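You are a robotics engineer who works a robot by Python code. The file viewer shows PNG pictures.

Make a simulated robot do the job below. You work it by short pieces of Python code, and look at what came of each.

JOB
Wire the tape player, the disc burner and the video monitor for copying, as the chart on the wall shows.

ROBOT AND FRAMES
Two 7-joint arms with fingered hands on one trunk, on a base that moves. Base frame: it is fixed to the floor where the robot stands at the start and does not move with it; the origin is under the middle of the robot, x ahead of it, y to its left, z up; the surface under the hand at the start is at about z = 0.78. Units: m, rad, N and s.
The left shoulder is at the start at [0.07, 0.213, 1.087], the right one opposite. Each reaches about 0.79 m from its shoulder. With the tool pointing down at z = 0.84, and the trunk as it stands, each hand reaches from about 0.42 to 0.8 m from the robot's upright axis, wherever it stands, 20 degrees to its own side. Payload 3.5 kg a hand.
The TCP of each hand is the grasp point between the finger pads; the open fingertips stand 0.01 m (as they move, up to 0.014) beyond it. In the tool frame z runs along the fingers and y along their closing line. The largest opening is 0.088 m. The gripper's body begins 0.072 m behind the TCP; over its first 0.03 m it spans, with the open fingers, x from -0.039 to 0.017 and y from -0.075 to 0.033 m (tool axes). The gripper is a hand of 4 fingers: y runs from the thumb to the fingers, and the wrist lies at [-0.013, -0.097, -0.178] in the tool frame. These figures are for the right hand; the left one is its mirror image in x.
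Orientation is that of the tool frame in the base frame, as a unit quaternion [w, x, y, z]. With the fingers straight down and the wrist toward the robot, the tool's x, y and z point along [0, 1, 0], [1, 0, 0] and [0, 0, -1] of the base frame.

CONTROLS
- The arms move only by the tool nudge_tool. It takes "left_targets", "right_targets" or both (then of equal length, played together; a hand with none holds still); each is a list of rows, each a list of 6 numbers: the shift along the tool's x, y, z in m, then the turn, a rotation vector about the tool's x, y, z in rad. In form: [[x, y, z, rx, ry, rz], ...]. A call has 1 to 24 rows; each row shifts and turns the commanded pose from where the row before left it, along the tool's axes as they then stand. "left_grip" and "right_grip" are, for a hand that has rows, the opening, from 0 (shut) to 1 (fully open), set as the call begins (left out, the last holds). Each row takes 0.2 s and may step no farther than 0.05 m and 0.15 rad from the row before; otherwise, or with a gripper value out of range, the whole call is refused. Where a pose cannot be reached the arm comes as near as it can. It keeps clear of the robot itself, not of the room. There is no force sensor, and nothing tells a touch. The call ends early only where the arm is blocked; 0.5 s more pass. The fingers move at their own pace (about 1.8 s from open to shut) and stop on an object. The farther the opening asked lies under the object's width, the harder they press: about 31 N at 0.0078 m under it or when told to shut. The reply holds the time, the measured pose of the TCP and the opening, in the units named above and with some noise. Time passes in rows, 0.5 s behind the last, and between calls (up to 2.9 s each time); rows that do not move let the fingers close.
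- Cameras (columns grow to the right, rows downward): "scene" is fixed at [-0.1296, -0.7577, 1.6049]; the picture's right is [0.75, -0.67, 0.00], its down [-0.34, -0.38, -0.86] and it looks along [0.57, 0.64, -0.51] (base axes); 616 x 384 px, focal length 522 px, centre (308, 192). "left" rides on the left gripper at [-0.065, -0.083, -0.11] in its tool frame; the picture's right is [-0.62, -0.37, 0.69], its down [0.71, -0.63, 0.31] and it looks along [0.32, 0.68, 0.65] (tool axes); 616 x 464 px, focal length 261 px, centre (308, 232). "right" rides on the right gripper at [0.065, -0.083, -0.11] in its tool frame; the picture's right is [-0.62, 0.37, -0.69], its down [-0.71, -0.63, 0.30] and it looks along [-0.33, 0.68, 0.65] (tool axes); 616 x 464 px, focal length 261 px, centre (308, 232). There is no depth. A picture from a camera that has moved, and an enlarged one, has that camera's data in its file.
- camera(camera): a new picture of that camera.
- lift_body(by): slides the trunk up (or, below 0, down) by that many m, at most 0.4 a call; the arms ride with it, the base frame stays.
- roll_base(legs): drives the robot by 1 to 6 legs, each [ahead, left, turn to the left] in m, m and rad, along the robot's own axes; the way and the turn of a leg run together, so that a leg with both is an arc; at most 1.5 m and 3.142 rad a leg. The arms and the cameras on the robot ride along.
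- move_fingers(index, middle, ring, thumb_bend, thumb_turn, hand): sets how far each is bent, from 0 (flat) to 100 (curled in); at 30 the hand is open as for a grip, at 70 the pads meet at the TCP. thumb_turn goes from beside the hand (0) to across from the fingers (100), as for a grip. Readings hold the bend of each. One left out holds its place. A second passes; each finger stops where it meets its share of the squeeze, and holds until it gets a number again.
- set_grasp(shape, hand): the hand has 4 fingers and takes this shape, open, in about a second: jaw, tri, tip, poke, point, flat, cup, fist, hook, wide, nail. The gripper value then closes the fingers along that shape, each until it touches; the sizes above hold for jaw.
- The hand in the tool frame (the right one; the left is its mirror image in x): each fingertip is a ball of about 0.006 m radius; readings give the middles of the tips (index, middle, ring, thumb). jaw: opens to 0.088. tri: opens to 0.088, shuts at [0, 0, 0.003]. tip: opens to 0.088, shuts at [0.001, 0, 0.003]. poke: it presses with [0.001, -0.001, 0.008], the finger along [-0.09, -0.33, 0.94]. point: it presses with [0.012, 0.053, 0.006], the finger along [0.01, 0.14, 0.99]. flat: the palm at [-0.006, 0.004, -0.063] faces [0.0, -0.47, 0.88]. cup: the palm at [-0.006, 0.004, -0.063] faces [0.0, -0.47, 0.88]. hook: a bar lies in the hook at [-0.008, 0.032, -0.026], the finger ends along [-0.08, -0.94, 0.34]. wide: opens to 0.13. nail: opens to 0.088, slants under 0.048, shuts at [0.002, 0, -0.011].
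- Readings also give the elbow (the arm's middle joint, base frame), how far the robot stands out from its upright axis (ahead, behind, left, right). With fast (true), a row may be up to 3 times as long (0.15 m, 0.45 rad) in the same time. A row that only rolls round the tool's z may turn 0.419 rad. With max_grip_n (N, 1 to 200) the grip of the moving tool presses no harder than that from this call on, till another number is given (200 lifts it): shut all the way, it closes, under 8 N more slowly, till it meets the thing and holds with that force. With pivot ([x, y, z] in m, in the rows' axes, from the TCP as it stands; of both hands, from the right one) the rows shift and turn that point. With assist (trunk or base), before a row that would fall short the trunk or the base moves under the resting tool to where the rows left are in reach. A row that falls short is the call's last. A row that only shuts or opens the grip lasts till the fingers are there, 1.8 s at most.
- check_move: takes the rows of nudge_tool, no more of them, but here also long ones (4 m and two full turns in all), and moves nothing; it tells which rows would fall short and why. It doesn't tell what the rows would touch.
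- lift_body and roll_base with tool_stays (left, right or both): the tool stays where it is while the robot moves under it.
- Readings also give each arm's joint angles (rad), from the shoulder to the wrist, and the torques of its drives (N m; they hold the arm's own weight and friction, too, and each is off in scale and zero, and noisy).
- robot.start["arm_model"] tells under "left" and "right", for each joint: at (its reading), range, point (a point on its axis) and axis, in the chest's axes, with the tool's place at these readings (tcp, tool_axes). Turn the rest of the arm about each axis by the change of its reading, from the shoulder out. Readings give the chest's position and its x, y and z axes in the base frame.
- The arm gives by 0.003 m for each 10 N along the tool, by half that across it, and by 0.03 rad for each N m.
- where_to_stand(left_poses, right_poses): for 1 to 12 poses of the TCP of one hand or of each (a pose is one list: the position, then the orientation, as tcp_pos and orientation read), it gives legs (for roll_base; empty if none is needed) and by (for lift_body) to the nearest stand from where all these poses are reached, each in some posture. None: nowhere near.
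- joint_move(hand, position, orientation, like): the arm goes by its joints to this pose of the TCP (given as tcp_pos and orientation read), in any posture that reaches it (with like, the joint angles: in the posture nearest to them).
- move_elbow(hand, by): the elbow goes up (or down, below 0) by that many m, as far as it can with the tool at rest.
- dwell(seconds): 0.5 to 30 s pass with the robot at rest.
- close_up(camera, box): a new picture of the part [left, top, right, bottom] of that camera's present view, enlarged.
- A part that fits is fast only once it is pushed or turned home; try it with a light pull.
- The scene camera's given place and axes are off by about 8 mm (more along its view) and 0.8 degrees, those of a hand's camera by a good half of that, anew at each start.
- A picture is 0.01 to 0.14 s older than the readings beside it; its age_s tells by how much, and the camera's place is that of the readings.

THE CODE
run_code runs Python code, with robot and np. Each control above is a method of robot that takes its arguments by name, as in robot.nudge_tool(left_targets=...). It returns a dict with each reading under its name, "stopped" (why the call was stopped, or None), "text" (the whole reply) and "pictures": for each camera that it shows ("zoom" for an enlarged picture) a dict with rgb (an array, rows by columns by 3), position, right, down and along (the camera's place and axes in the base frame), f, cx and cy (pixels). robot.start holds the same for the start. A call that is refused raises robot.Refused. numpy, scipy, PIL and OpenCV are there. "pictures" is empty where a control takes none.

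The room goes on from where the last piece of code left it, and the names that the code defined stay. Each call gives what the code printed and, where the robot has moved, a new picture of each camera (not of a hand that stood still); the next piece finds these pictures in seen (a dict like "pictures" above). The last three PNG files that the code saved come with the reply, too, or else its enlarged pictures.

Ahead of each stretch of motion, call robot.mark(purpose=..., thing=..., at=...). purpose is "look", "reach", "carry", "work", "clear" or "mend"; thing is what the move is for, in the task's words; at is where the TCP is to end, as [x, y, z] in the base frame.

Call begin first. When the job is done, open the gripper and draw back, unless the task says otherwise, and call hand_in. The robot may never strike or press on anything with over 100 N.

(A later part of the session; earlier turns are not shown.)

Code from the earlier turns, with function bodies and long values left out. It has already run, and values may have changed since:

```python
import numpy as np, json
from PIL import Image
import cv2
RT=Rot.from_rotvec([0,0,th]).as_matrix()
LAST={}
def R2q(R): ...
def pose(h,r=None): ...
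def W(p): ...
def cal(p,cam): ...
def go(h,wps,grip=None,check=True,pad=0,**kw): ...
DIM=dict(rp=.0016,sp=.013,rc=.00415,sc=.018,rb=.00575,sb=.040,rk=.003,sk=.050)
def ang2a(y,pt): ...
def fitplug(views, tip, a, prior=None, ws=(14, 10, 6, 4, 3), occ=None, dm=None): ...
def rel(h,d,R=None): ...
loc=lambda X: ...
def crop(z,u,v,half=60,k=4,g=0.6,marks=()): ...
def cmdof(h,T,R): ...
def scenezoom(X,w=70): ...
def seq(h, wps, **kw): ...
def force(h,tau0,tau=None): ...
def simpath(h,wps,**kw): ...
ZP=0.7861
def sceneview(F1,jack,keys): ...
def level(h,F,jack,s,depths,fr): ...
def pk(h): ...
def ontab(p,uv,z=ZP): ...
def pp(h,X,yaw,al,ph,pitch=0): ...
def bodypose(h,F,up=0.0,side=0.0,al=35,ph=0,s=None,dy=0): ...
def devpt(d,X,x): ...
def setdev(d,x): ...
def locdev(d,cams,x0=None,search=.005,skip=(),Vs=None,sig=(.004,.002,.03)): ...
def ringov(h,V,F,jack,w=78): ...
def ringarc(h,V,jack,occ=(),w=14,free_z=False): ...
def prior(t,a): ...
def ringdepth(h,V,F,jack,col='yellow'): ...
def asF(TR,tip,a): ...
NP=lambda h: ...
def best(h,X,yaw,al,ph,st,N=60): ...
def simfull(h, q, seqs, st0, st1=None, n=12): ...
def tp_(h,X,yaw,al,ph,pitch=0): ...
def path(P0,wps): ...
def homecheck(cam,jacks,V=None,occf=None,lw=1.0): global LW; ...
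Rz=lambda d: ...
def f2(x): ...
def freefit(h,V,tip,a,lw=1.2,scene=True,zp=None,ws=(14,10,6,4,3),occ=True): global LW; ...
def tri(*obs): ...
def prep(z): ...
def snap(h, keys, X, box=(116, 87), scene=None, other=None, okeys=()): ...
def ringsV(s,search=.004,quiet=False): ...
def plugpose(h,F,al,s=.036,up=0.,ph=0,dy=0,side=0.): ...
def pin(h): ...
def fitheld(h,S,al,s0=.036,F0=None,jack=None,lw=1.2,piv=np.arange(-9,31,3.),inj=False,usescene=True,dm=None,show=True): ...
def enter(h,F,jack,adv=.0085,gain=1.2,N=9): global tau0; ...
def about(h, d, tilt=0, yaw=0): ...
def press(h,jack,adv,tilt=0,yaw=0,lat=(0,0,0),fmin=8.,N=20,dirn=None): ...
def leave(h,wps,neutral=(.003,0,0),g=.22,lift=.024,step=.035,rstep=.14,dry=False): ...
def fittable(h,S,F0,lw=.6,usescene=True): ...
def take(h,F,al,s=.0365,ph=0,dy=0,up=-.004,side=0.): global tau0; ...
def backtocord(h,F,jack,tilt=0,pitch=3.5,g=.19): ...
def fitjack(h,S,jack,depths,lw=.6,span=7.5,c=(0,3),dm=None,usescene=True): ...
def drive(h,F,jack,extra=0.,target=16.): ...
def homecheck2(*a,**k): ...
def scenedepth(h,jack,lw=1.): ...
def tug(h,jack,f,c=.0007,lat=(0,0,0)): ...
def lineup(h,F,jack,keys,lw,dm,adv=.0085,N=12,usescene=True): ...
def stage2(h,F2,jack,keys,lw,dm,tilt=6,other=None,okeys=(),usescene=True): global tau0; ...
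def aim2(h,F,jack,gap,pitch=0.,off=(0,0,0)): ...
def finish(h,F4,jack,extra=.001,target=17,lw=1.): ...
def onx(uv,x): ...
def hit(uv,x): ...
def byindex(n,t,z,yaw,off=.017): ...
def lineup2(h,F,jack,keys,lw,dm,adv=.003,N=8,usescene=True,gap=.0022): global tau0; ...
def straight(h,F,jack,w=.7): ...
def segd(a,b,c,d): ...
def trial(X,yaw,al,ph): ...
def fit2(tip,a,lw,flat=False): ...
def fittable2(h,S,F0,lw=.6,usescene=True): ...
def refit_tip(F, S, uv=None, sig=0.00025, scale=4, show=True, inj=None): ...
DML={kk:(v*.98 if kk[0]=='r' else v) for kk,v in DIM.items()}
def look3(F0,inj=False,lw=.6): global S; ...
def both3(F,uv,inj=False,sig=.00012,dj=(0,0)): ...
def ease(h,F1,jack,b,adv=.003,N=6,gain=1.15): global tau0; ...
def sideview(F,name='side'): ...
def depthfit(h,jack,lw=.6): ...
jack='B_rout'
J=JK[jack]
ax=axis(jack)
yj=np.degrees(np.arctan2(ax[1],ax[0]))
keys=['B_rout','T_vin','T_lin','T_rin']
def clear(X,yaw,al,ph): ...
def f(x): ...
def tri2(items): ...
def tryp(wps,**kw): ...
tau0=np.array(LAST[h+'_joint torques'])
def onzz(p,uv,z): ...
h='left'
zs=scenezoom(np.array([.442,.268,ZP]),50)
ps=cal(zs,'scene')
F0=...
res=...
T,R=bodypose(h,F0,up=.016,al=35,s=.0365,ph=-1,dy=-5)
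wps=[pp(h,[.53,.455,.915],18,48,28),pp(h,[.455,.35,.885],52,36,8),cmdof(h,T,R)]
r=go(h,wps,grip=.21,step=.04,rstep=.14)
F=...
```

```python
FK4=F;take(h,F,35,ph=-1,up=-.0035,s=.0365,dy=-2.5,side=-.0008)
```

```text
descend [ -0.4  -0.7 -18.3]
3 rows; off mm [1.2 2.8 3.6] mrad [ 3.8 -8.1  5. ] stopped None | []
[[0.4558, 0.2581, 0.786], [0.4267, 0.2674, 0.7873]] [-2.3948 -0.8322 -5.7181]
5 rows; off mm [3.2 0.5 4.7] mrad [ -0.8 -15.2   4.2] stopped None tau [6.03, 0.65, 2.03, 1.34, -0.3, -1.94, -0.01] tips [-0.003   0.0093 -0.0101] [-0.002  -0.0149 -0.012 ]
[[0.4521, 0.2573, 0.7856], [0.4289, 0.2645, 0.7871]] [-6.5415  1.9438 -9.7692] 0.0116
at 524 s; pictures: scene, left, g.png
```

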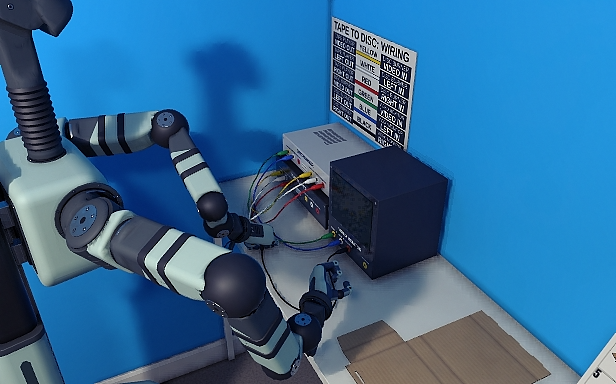

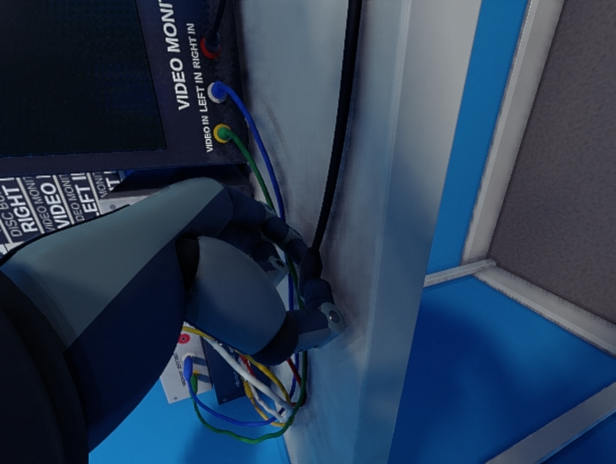

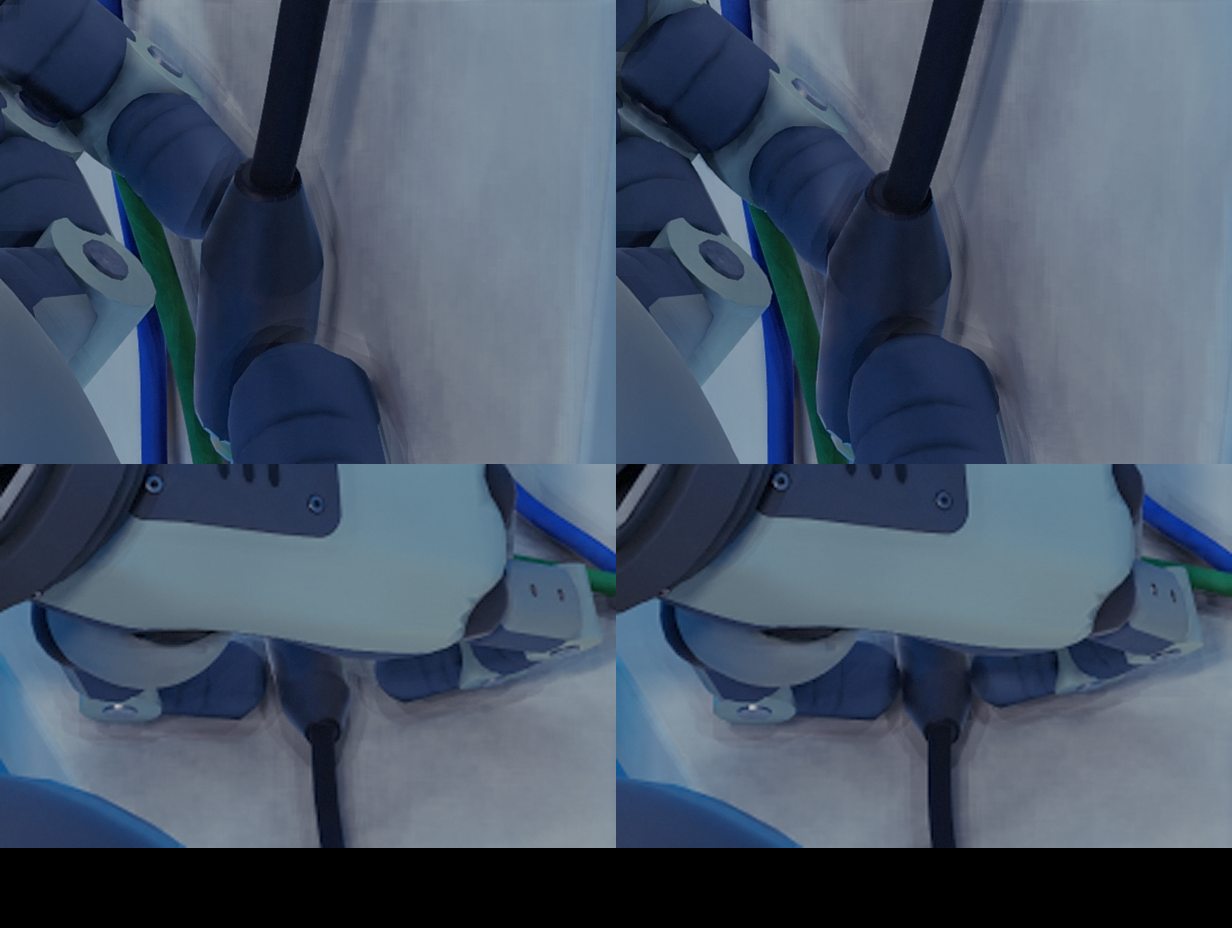

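```python
wend=pp(h,J-.051*ax,yj,35,24)
wps=[rel(h,[.001,.003,.012]),pp(h,[.449,.295,.815],68,35,0,6),pp(h,[.458,.355,.857],62,35,8,12),pp(h,[.482,.425,.890],42,35,20,8)]
robot.mark(purpose='carry',thing='black cable to the burner RIGHT OUT',at=W(wend[0]))
r=go(h,wps,step=.028,rstep=.13,max_grip_n=4)
if r is not None:
    TR=pose(h);X=TR[0]+TR[1]@pin(h);S=snap(h,keys,X+.004*ang2a(np.radians(42),0));print(LAST['left_finger_gap'])
    zS=scenezoom(np.array([.50,.30,.82]),200)
    G=fitheld(h,S,35,s0=.0365,jack=jack,lw=1.2,dm=DML)
    Image.fromarray(cv2.resize((255*(zS['rgb']/255.)**.65).astype('u1'),None,fx=2,fy=2,interpolation=cv2.INTER_CUBIC)).save('z1.png')
```

```text
9 rows; off mm [-1.7  0.8 -0.8] mrad [-0.7 -8.7  2.3] stopped None | []
0.0073
left rings {'T_vin': ([0.1, 0.0], True), 'T_lin': ([0.1, 0.1], True), 'T_rin': ([0.1, 0.2], True)}
own  jack-tip [142.9  14.3   4. ] yaw,pitch [41.3  3.7] alpha 39.0 s 33.0 off [ 0.4 -0.5  0.4] inl 0.96 54
at 527 s; pictures: scene, left, fit.png, z1.png
```

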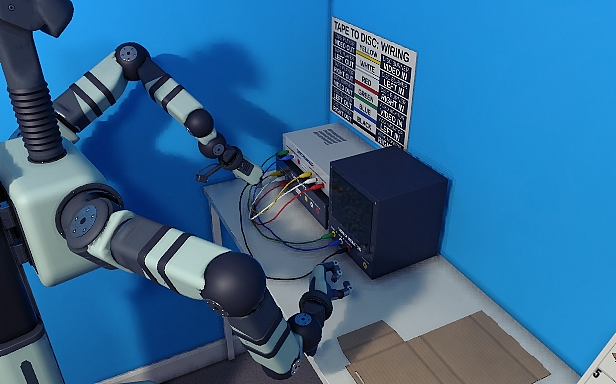

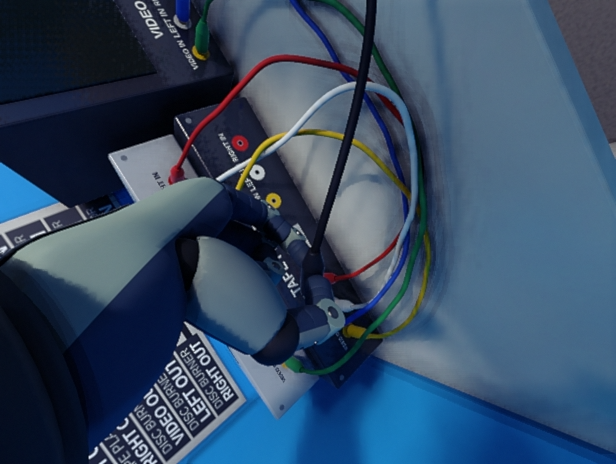

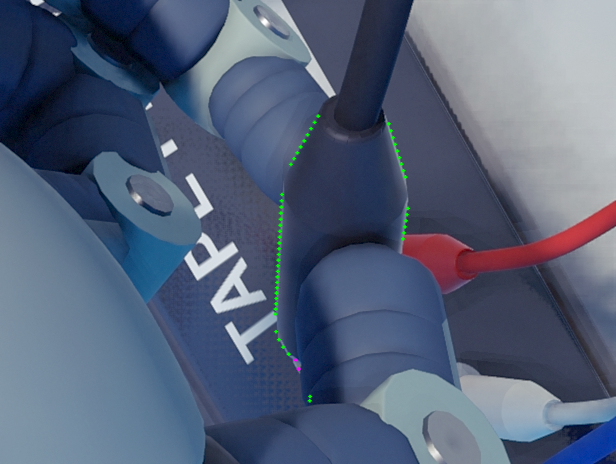

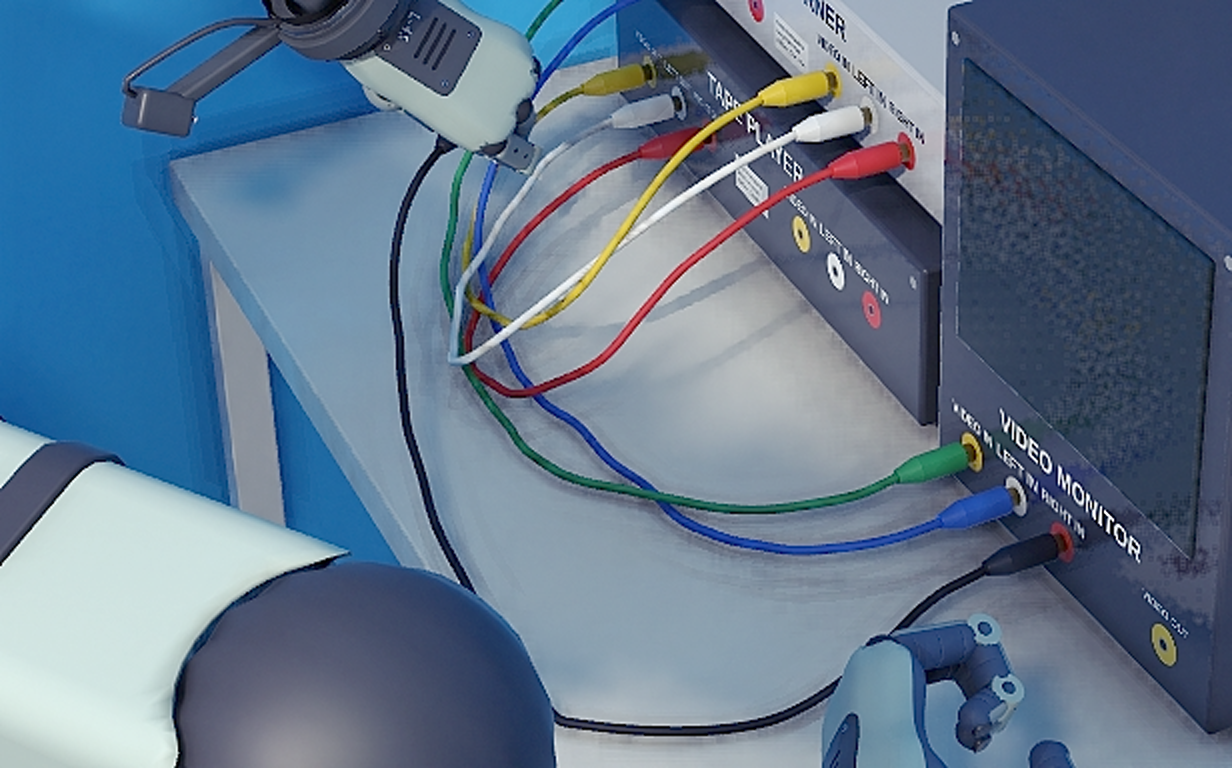

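```python
wend=pp(h,J-.048*ax,yj,37,25)
wps=[pp(h,[.538,.461,.902],17,37,26,2),wend]
r=go(h,wps,step=.028,rstep=.13,max_grip_n=4)
F=look3(G,lw=1.2)
```

```text
7 rows; off mm [-2.8  2.6  0.1] mrad [ 2.3 -6.3  1. ] stopped None | []
0.0074
left rings {'T_vin': ([0.6, -0.6], True), 'T_lin': ([0.7, -0.6], True), 'T_rin': ([0.7, -0.6], True)}
own  jack-tip [14.1 -4.7  2.9] yaw,pitch [ 1.9 -0.2] alpha 38.2 s 36.0 off [-0.   0.9  1.8] inl 0.85 55
scene shift px [0.4 0.1] 1
right rings {'T_vin': ([-4.3, 0.4], True), 'T_lin': ([-3.7, 0.3], True), 'T_rin': ([-3.0, 0.4], True), 'M_vout': ([-1.1, 0.4], True)}
at 529 s; pictures: scene, left, fit.png
```

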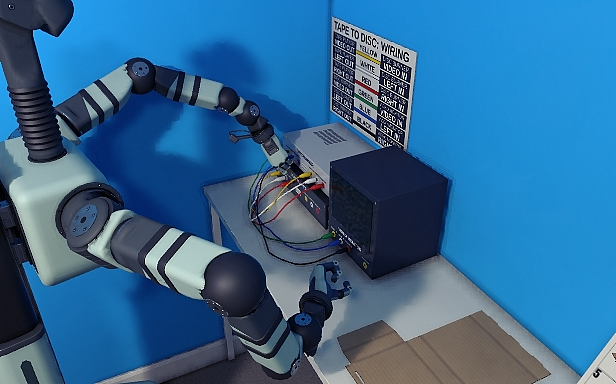

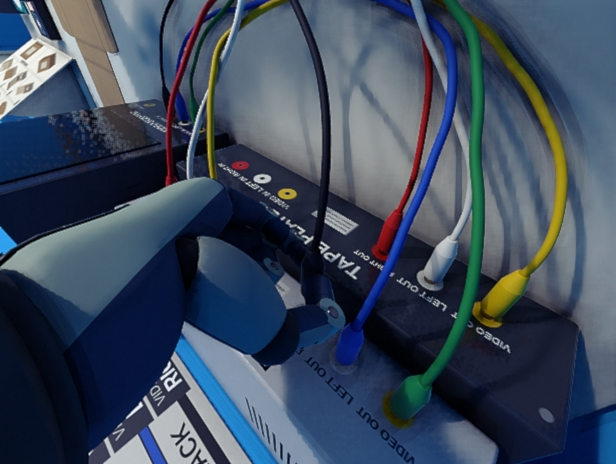

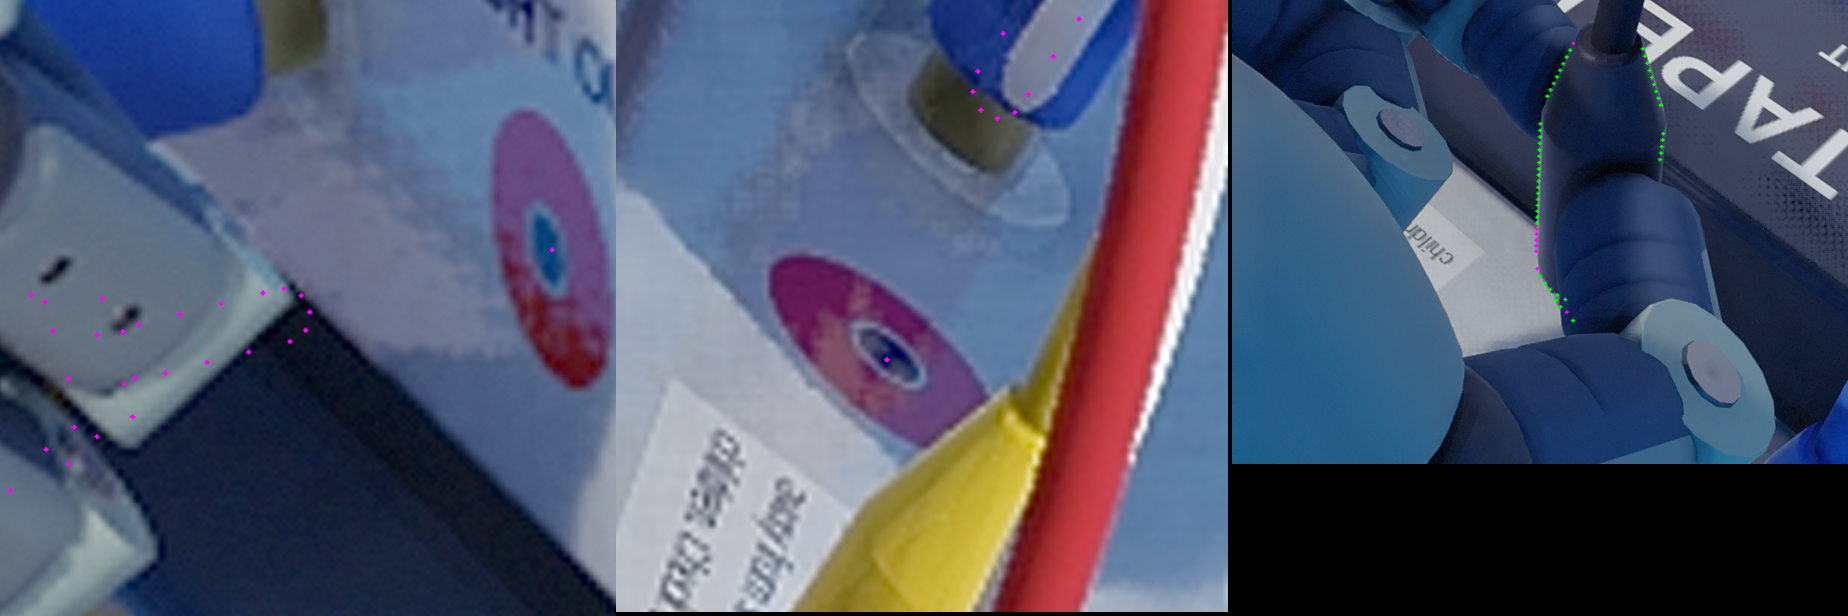

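```python
G=both3(F,(416,83),dj=(2,2));import shutil;shutil.copy('fit.png','fit1.png')
robot.mark(purpose='work',thing='black cable into the burner RIGHT OUT',at=W(J-.03*ax))
if np.linalg.norm(G['tip']-F['tip'])<.004:
    go(h,[aim2(h,G,jack,.0035,pitch=-.5,off=(0,0,-.0003))],n=3,check=False)
    F1=look3(G,lw=1.2)
```

```text
jack-tip [14.8 -6.6  1. ] yaw,pitch [3.8 1.5] s 35.2 off [-0.   0.1  1. ] inl 0.8
3 rows; off mm [-0.7  2.7  1.8] mrad [  1.1 -10.8   2.2] stopped None | []
0.0071
left rings {'T_vin': ([-0.5, -0.0], True), 'T_lin': ([-0.7, -0.2], True), 'T_rin': ([-0.8, -0.3], True)}
own  jack-tip [3.8 0.6 0.4] yaw,pitch [-3.4 -3.4] alpha 38.8 s 33.8 off [-0.  -0.9  0.1] inl 0.9 58
scene shift px [0.4 0. ] 1
right rings {'T_vin': ([-4.4, 0.2], True), 'T_lin': ([-3.8, 0.2], True), 'T_rin': ([-3.2, 0.3], True), 'M_vout': ([-1.1, 0.3], True)}
at 530 s; pictures: scene, left, fit1.png, fit.png
```

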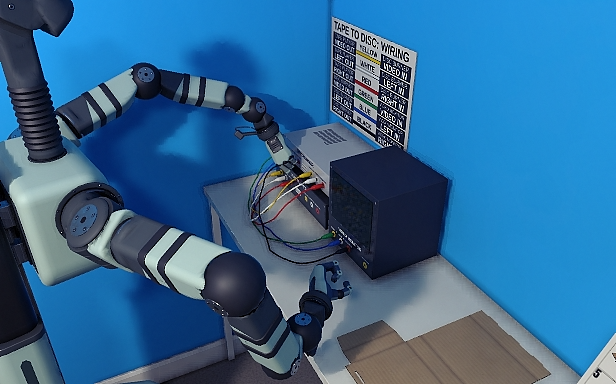

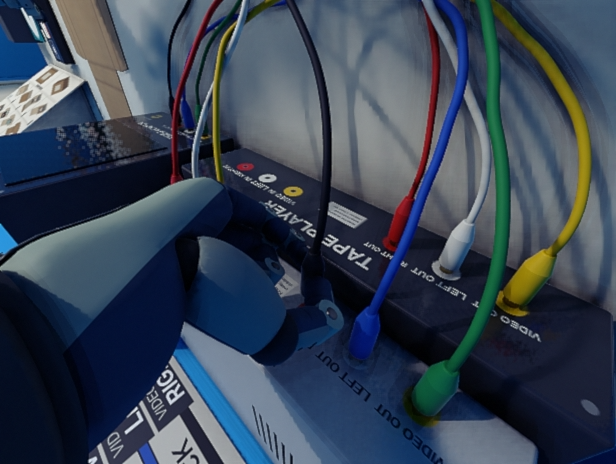

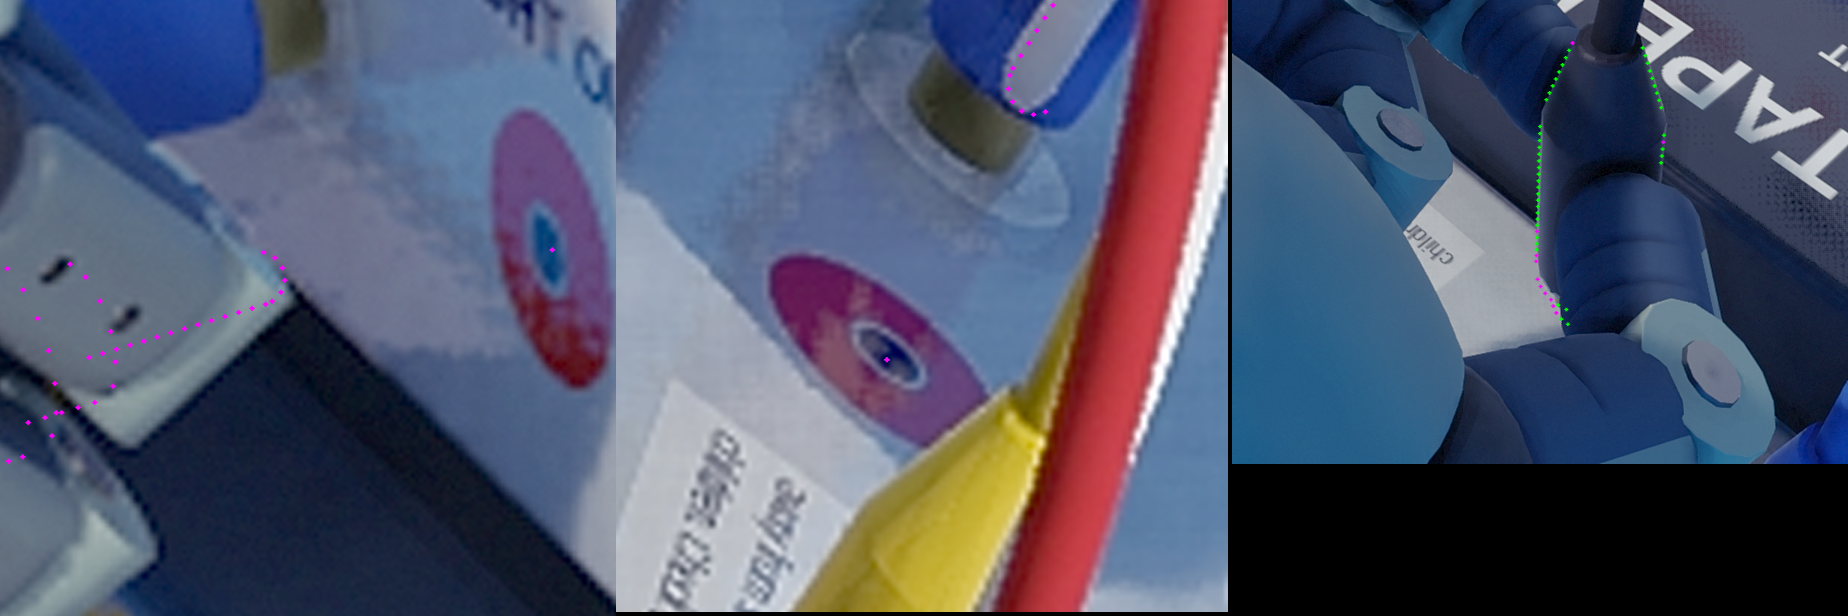

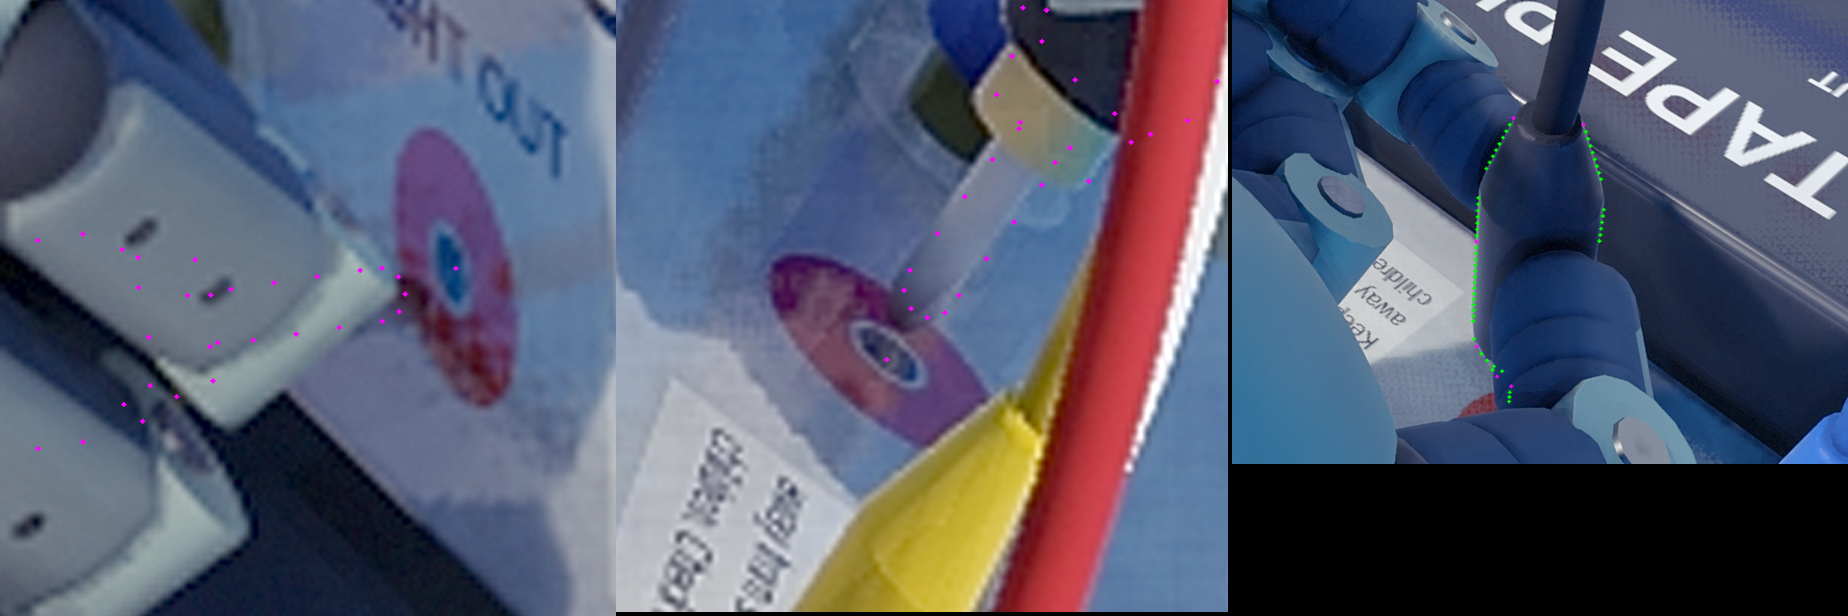

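```python
G1=both3(F1,(301,301),dj=(2,2))
Xs=tri2([(F1['po'],np.array(F1['uvo'])+(np.array([301,301])+2)/6),(F1['ps'],np.array(F1['uv0'])+(np.array([398,301])+[5,0])/4)]);print('side views only: jack - ball centre',np.round((J-Xs)*1000,1),'fit',np.round((J-G1['tip']+.0016*G1['a'])*1000,1))
u,v=np.array(F1['uv0'])+np.array([410,290])/4;Image.fromarray(crop(S['scene'],u,v,35,10,g=.8)).save('c.png')
```

```text
jack-tip [2.7 0.8 0.4] yaw,pitch [-2.8 -2.2] s 34.9 off [ 0.  -0.3  0.8] inl 0.77
side views only: jack - ball centre [4.5 1.6 0.4] fit [4.3 0.8 0.3]
at 530 s; pictures: fit.png, c.png
```

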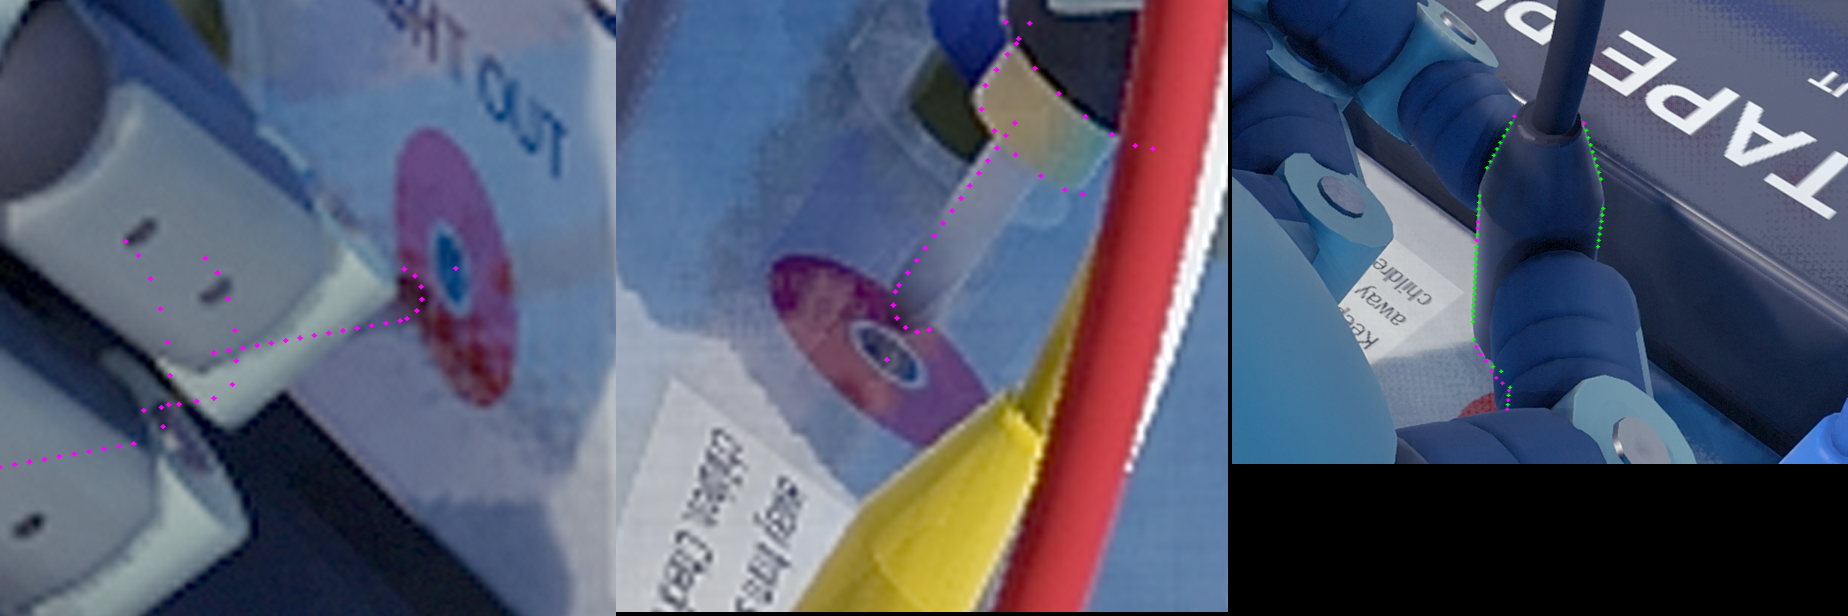

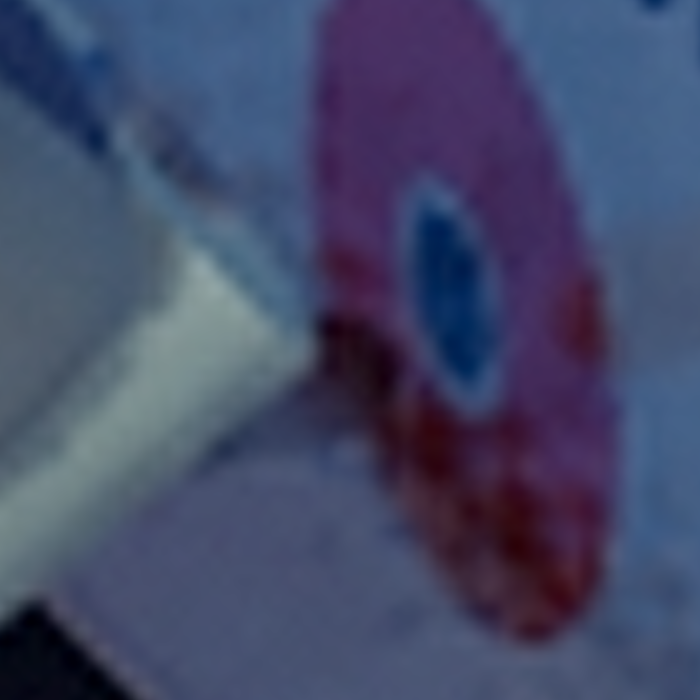

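```python
ease(h,G1,jack,(0,.0004,0),gain=1.1)
F2=look3(G1,lw=1.2)
```

```text
lat [-0.   1.3  0.4] gap 2.7
4 rows; off mm [-0.4  2.8  0.9] mrad [  1.1 -10.8   2.2] stopped None tau [16.71, 0.28, 2.47, -4.25, -0.57, 0.18, -0.02] tips [-0.0034  0.0083 -0.0109] [-0.0022 -0.0139 -0.0107]
force [ 0.6527  0.0446 -0.1055] 0.0071
0.0071
left rings {'T_vin': ([-1.9, -1.5], True), 'T_lin': ([-2.1, -1.6], True), 'T_rin': ([-2.3, -1.6], True)}
own  jack-tip [-2.  -0.2  0.3] yaw,pitch [-2.9 -2. ] alpha 37.8 s 34.7 off [ 0.  -0.5  0.7] inl 0.85 61
scene shift px [0.4 0.1] 1
right rings {'T_vin': ([-4.6, 0.3], True), 'T_lin': ([-3.9, 0.3], True), 'T_rin': ([-3.3, 0.4], True), 'M_vout': ([-1.2, 0.3], True)}
at 531 s; pictures: scene, left, fit.png
```

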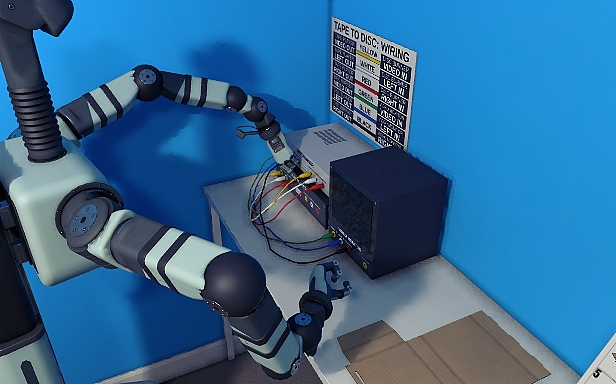

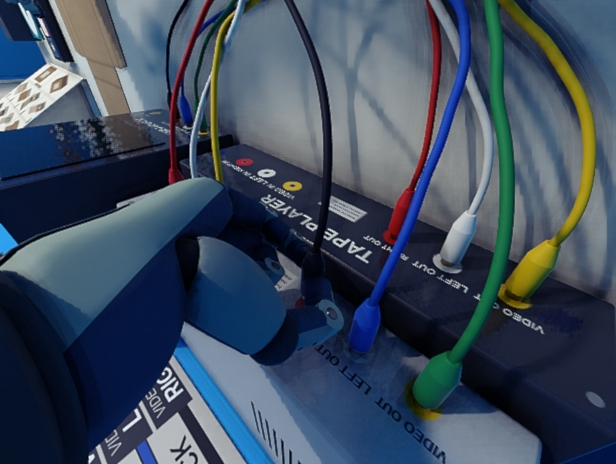

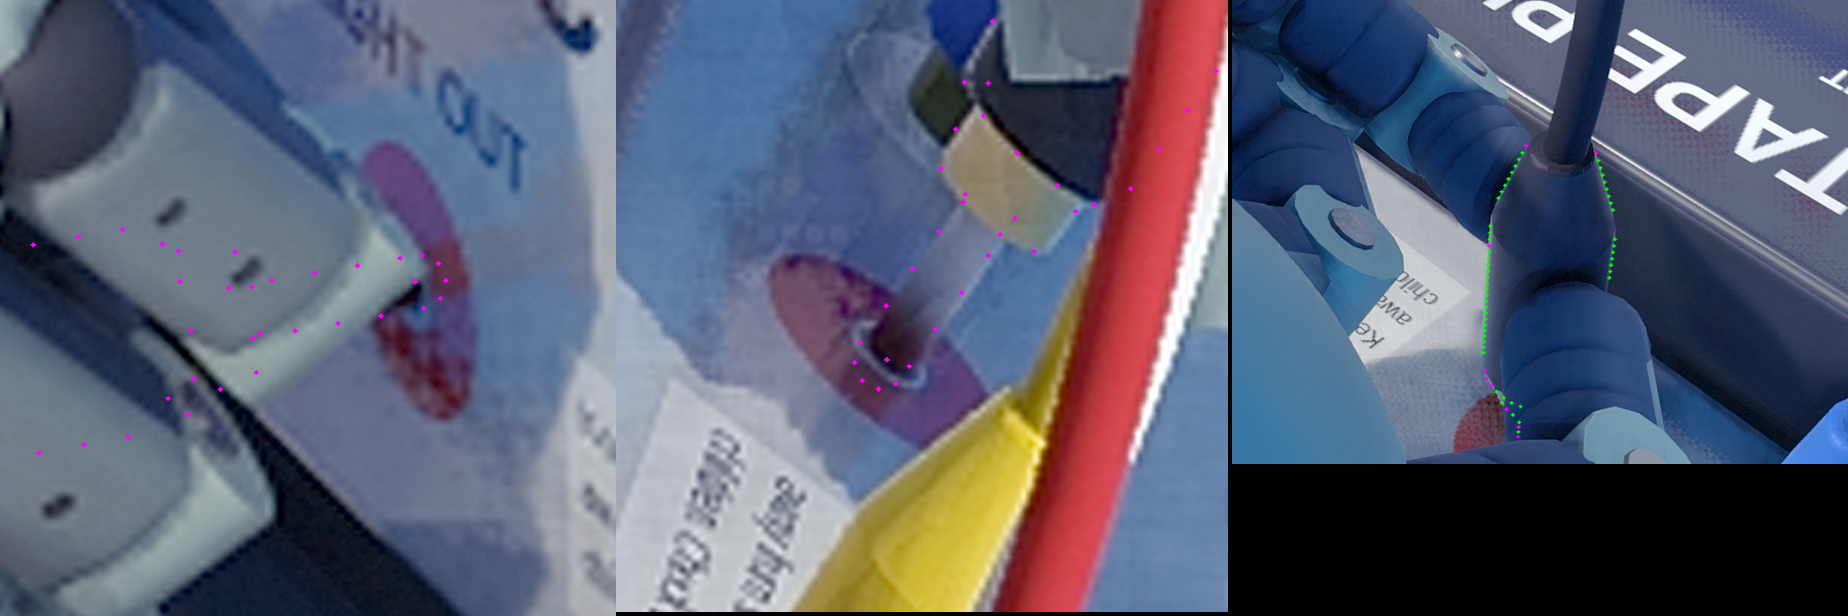

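```python
seq(h,[rel(h,ax*d+np.array([0,-.0012,-.0004])*min(1,d/.0035)) for d in(.001,.0035,.0063)],max_grip_n=11);print('force',force(h,tau0)[0],LAST[h+'_finger_gap'])
F2=look3(F2,inj=True,lw=1.2);print(F2['depth'])
```

```text
3 rows; off mm [-1.   2.4  1.3] mrad [ 0.6 -8.4  2.9] stopped None tau [17.7, 0.76, 2.49, -4.69, -0.73, 0.64, -0.08] tips [-0.0034  0.0071 -0.0106] [-0.0029 -0.0125 -0.0118]
force [2.8323 0.5518 0.158 ] 0.0064
0.0064
left rings {'T_vin': ([-0.4, -1.3], True), 'T_lin': ([-0.2, -1.2], True), 'T_rin': ([0.1, -1.0], True)}
own  jack-tip [-6.8 -0.6  0.1] yaw,pitch [ 0.2 -1. ] alpha 38.0 s 34.0 off [ 0.  -0.6  0.8] inl 0.87 54
right rings {'T_vin': ([-4.4, 0.2], True), 'T_lin': ([-3.8, 0.2], True), 'T_rin': ([-3.1, 0.3], True), 'M_vout': ([-1.1, 0.3], True)}
0.006787802731375641
at 532 s; pictures: scene, left, fit.png
```

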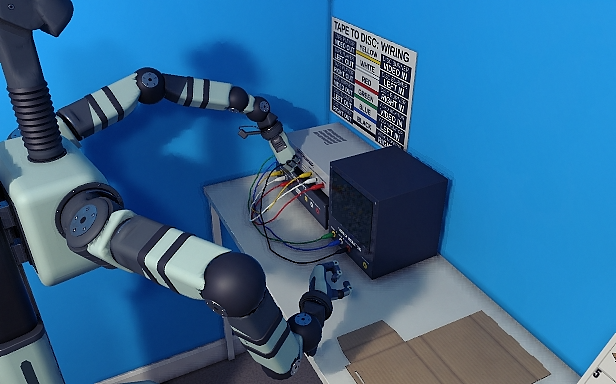

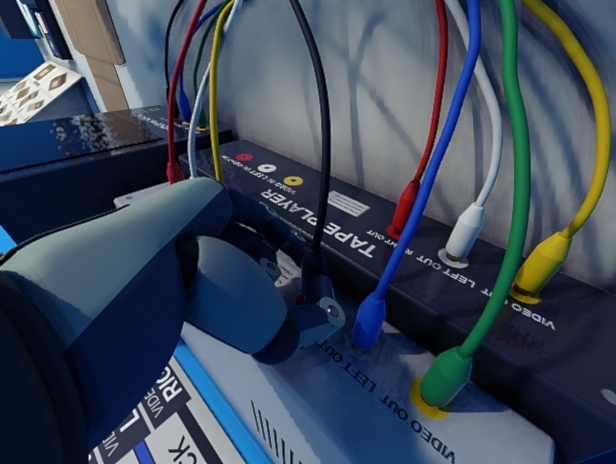

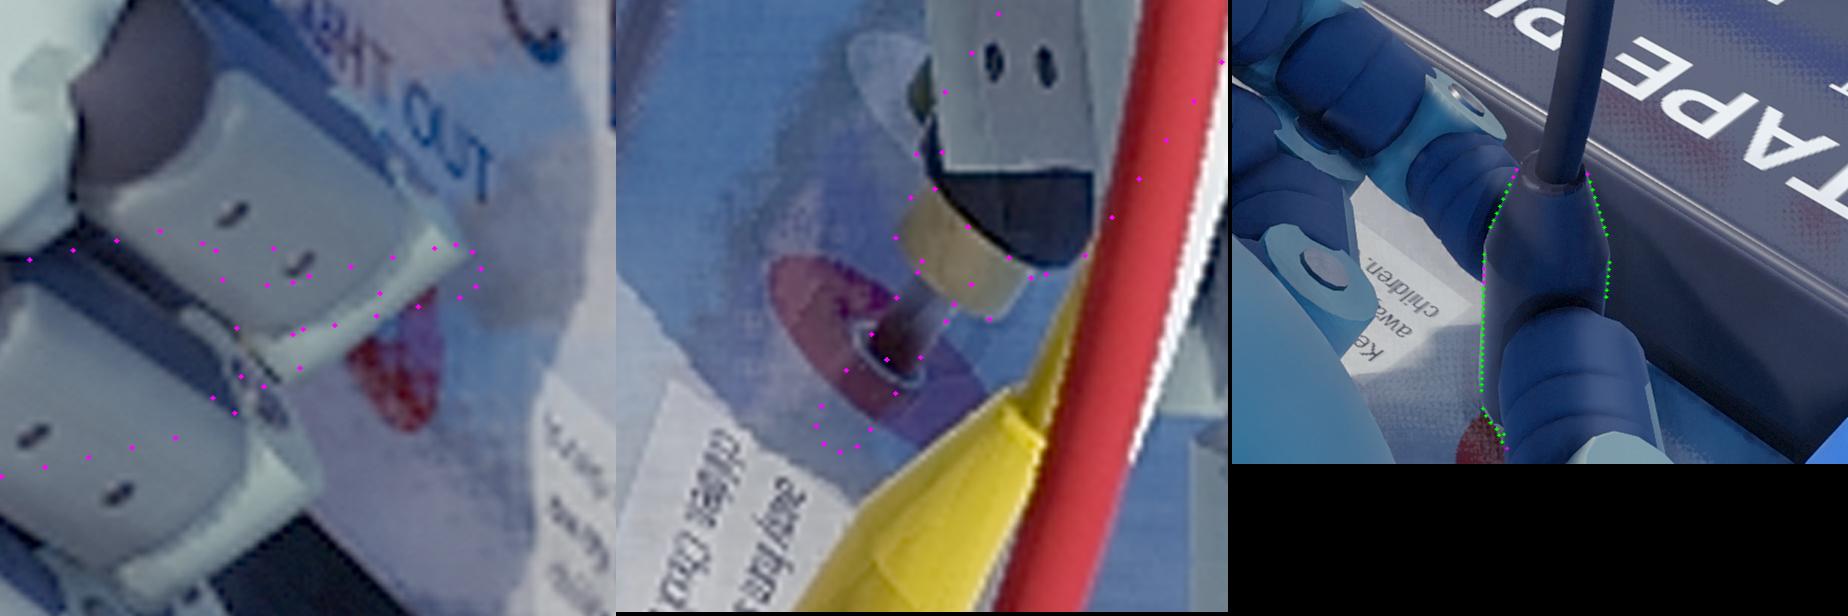

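```python
robot.mark(purpose='work',thing='black cable into the burner RIGHT OUT',at=W(J-.04*ax))
F2['depth']=.0065
F4=stage2(h,F2,jack,keys,1.2,DML,tilt=3,usescene=True)
F5=straight(h,F4,jack,.6);sideview(F4)
```

```text
back [-24.    1.4  -4.2]
5 rows; off mm [0.1 2.6 1.7] mrad [ 1.6 -4.5 -0.5] stopped None tau [16.37, 0.61, 2.82, -3.39, -0.38, 0.01, 0.07] tips [-0.0022  0.0156 -0.0103] [-0.0025 -0.0143 -0.0122]
left rings {'T_vin': ([-0.6, 0.4], True), 'T_lin': ([-0.4, 0.4], True), 'T_rin': ([-0.1, 0.5], True)}
depth mm 6.9 yaw,pitch [-0.5  1.9] pinch s 56.1 off axis [ 0.  -0.1 -1.5] true-cmd [0.5 2.1 0.3] inl 0.86 51
5 rows; off mm [-0.8  3.1  1.3] mrad [-1.9 -4.9  2.8] stopped None tau [15.66, -0.53, 2.87, -3.79, -0.46, -0.06, 0.02] tips [-0.0031  0.0038 -0.0098] [-0.002  -0.0082 -0.011 ]
lat [ 0.     -0.0003  0.0018]
4 rows; off mm [-2.9  3.2  0.3] mrad [-0.2 -1.7 -2.3] stopped None tau [17.03, -0.18, 3.21, -5.4, -0.88, 0.93, -0.13] tips [-0.0036  0.0043 -0.01  ] [-0.0022 -0.0093 -0.0115]
force [ 6.3522  0.0197 -0.8143]
left rings {'T_vin': ([-0.4, -0.0], True), 'T_lin': ([-0.4, -0.1], True), 'T_rin': ([-0.3, -0.1], True)}
depth mm 7.5 yaw,pitch [-1.1  0.1] pinch s 54.7 off axis [-0.  -0.3 -0.5] true-cmd [-2.8  2.6  0.3] inl 0.93 46
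pinch off jack axis [-0.   0.5 -0.6]
at 536 s; pictures: scene, left, fit.png, side.png
```

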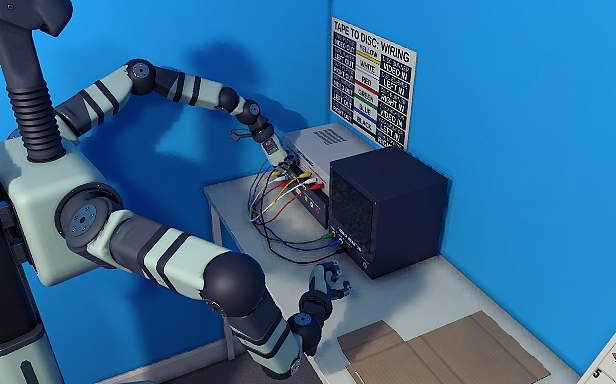

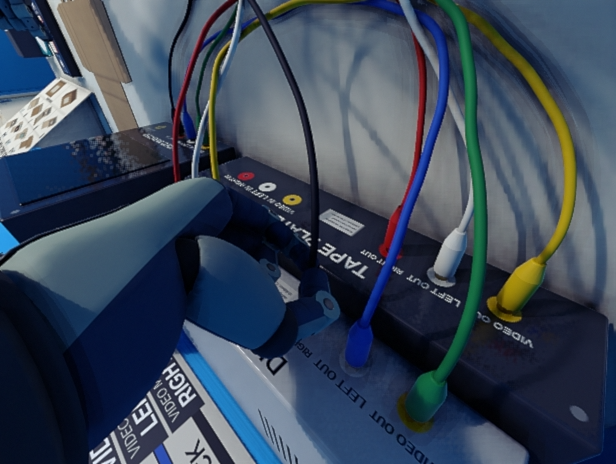

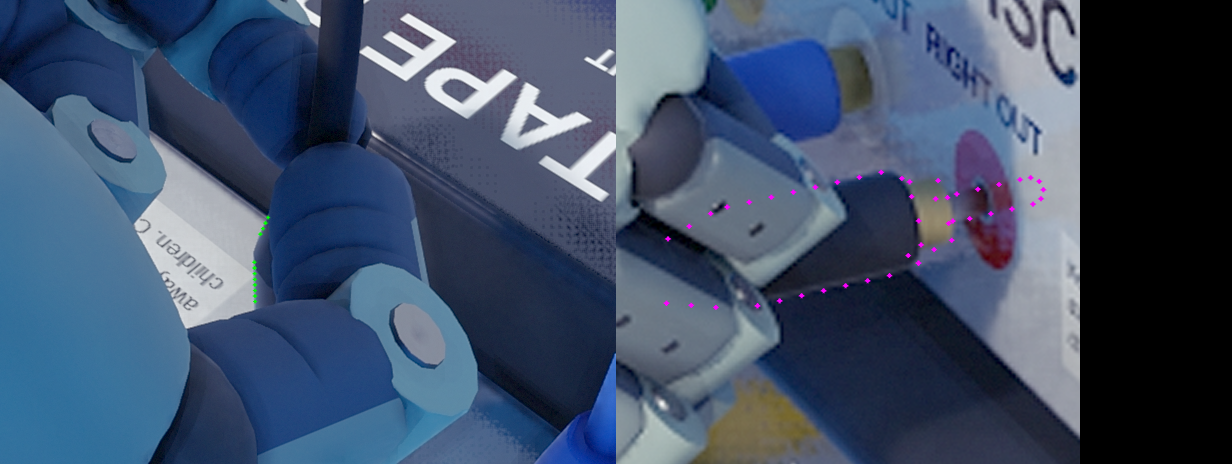

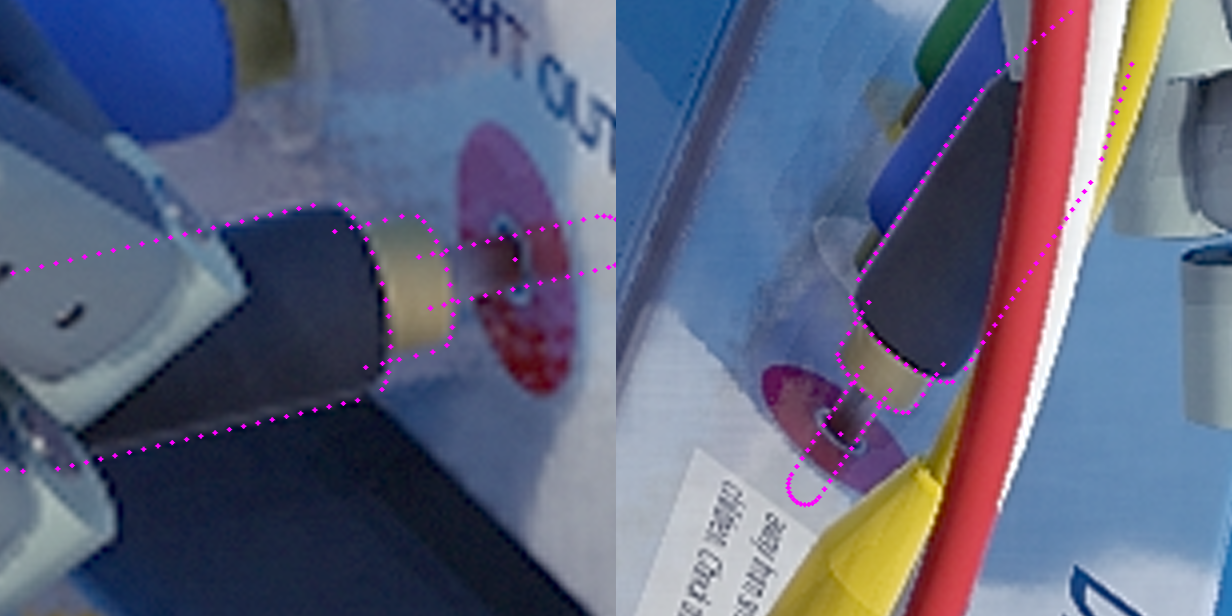

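```python
F5['depth']=.0073
f=drive(h,F5,jack,extra=.001,target=17)
F6=depthfit(h,jack,1.2);sideview(F6,'side0')
if 12.8<F6['depth']*1000<14.3:
    tug(h,jack,f-1.5,lat=(0,0,0));F7=depthfit(h,jack,1.2);sideview(F7)
```

```text
lat [ 0.     -0.0006  0.0004] adv 0.0138
5 rows; off mm [-9.3  0.3 -0.7] mrad [-1.3  4.   0.9] stopped None tau [19.19, -0.27, 3.67, -8.83, -1.73, 2.76, -0.41] tips [-0.0044  0.005  -0.0116] [-0.003  -0.0089 -0.0118]
force [16.9178  0.9909 -0.5965]
left rings {'T_vin': ([-2.0, 0.0], True), 'T_lin': ([-2.0, 0.1], True), 'T_rin': ([-2.0, 0.2], True)}
depth mm 13.6 yaw,pitch [1.2 0.2] pinch s 52.6 off axis [-0.   0.1 -0.7] true-cmd [-8.4  2.1 -0.6] inl 1.0 27
3 rows; off mm [1.3 2.5 1.9] mrad [-0.8 -6.9  0.3] stopped None tau [15.88, 0.36, 2.83, -2.36, -0.19, -0.56, 0.15] tips [-0.0025  0.0033 -0.0098] [-0.0024 -0.0094 -0.0107]
pull [-3.2717 -0.6127  0.272 ]
left rings {'T_vin': ([-0.4, 0.8], True), 'T_lin': ([-0.5, 0.7], True), 'T_rin': ([-0.7, 0.7], True)}
depth mm 13.5 yaw,pitch [ 0.6 -0.3] pinch s 58.4 off axis [ 0.  -0.   0.2] true-cmd [1.8 2.2 0.8] inl 0.97 39
at 539 s; pictures: scene, side0.png, fit.png, side.png
```

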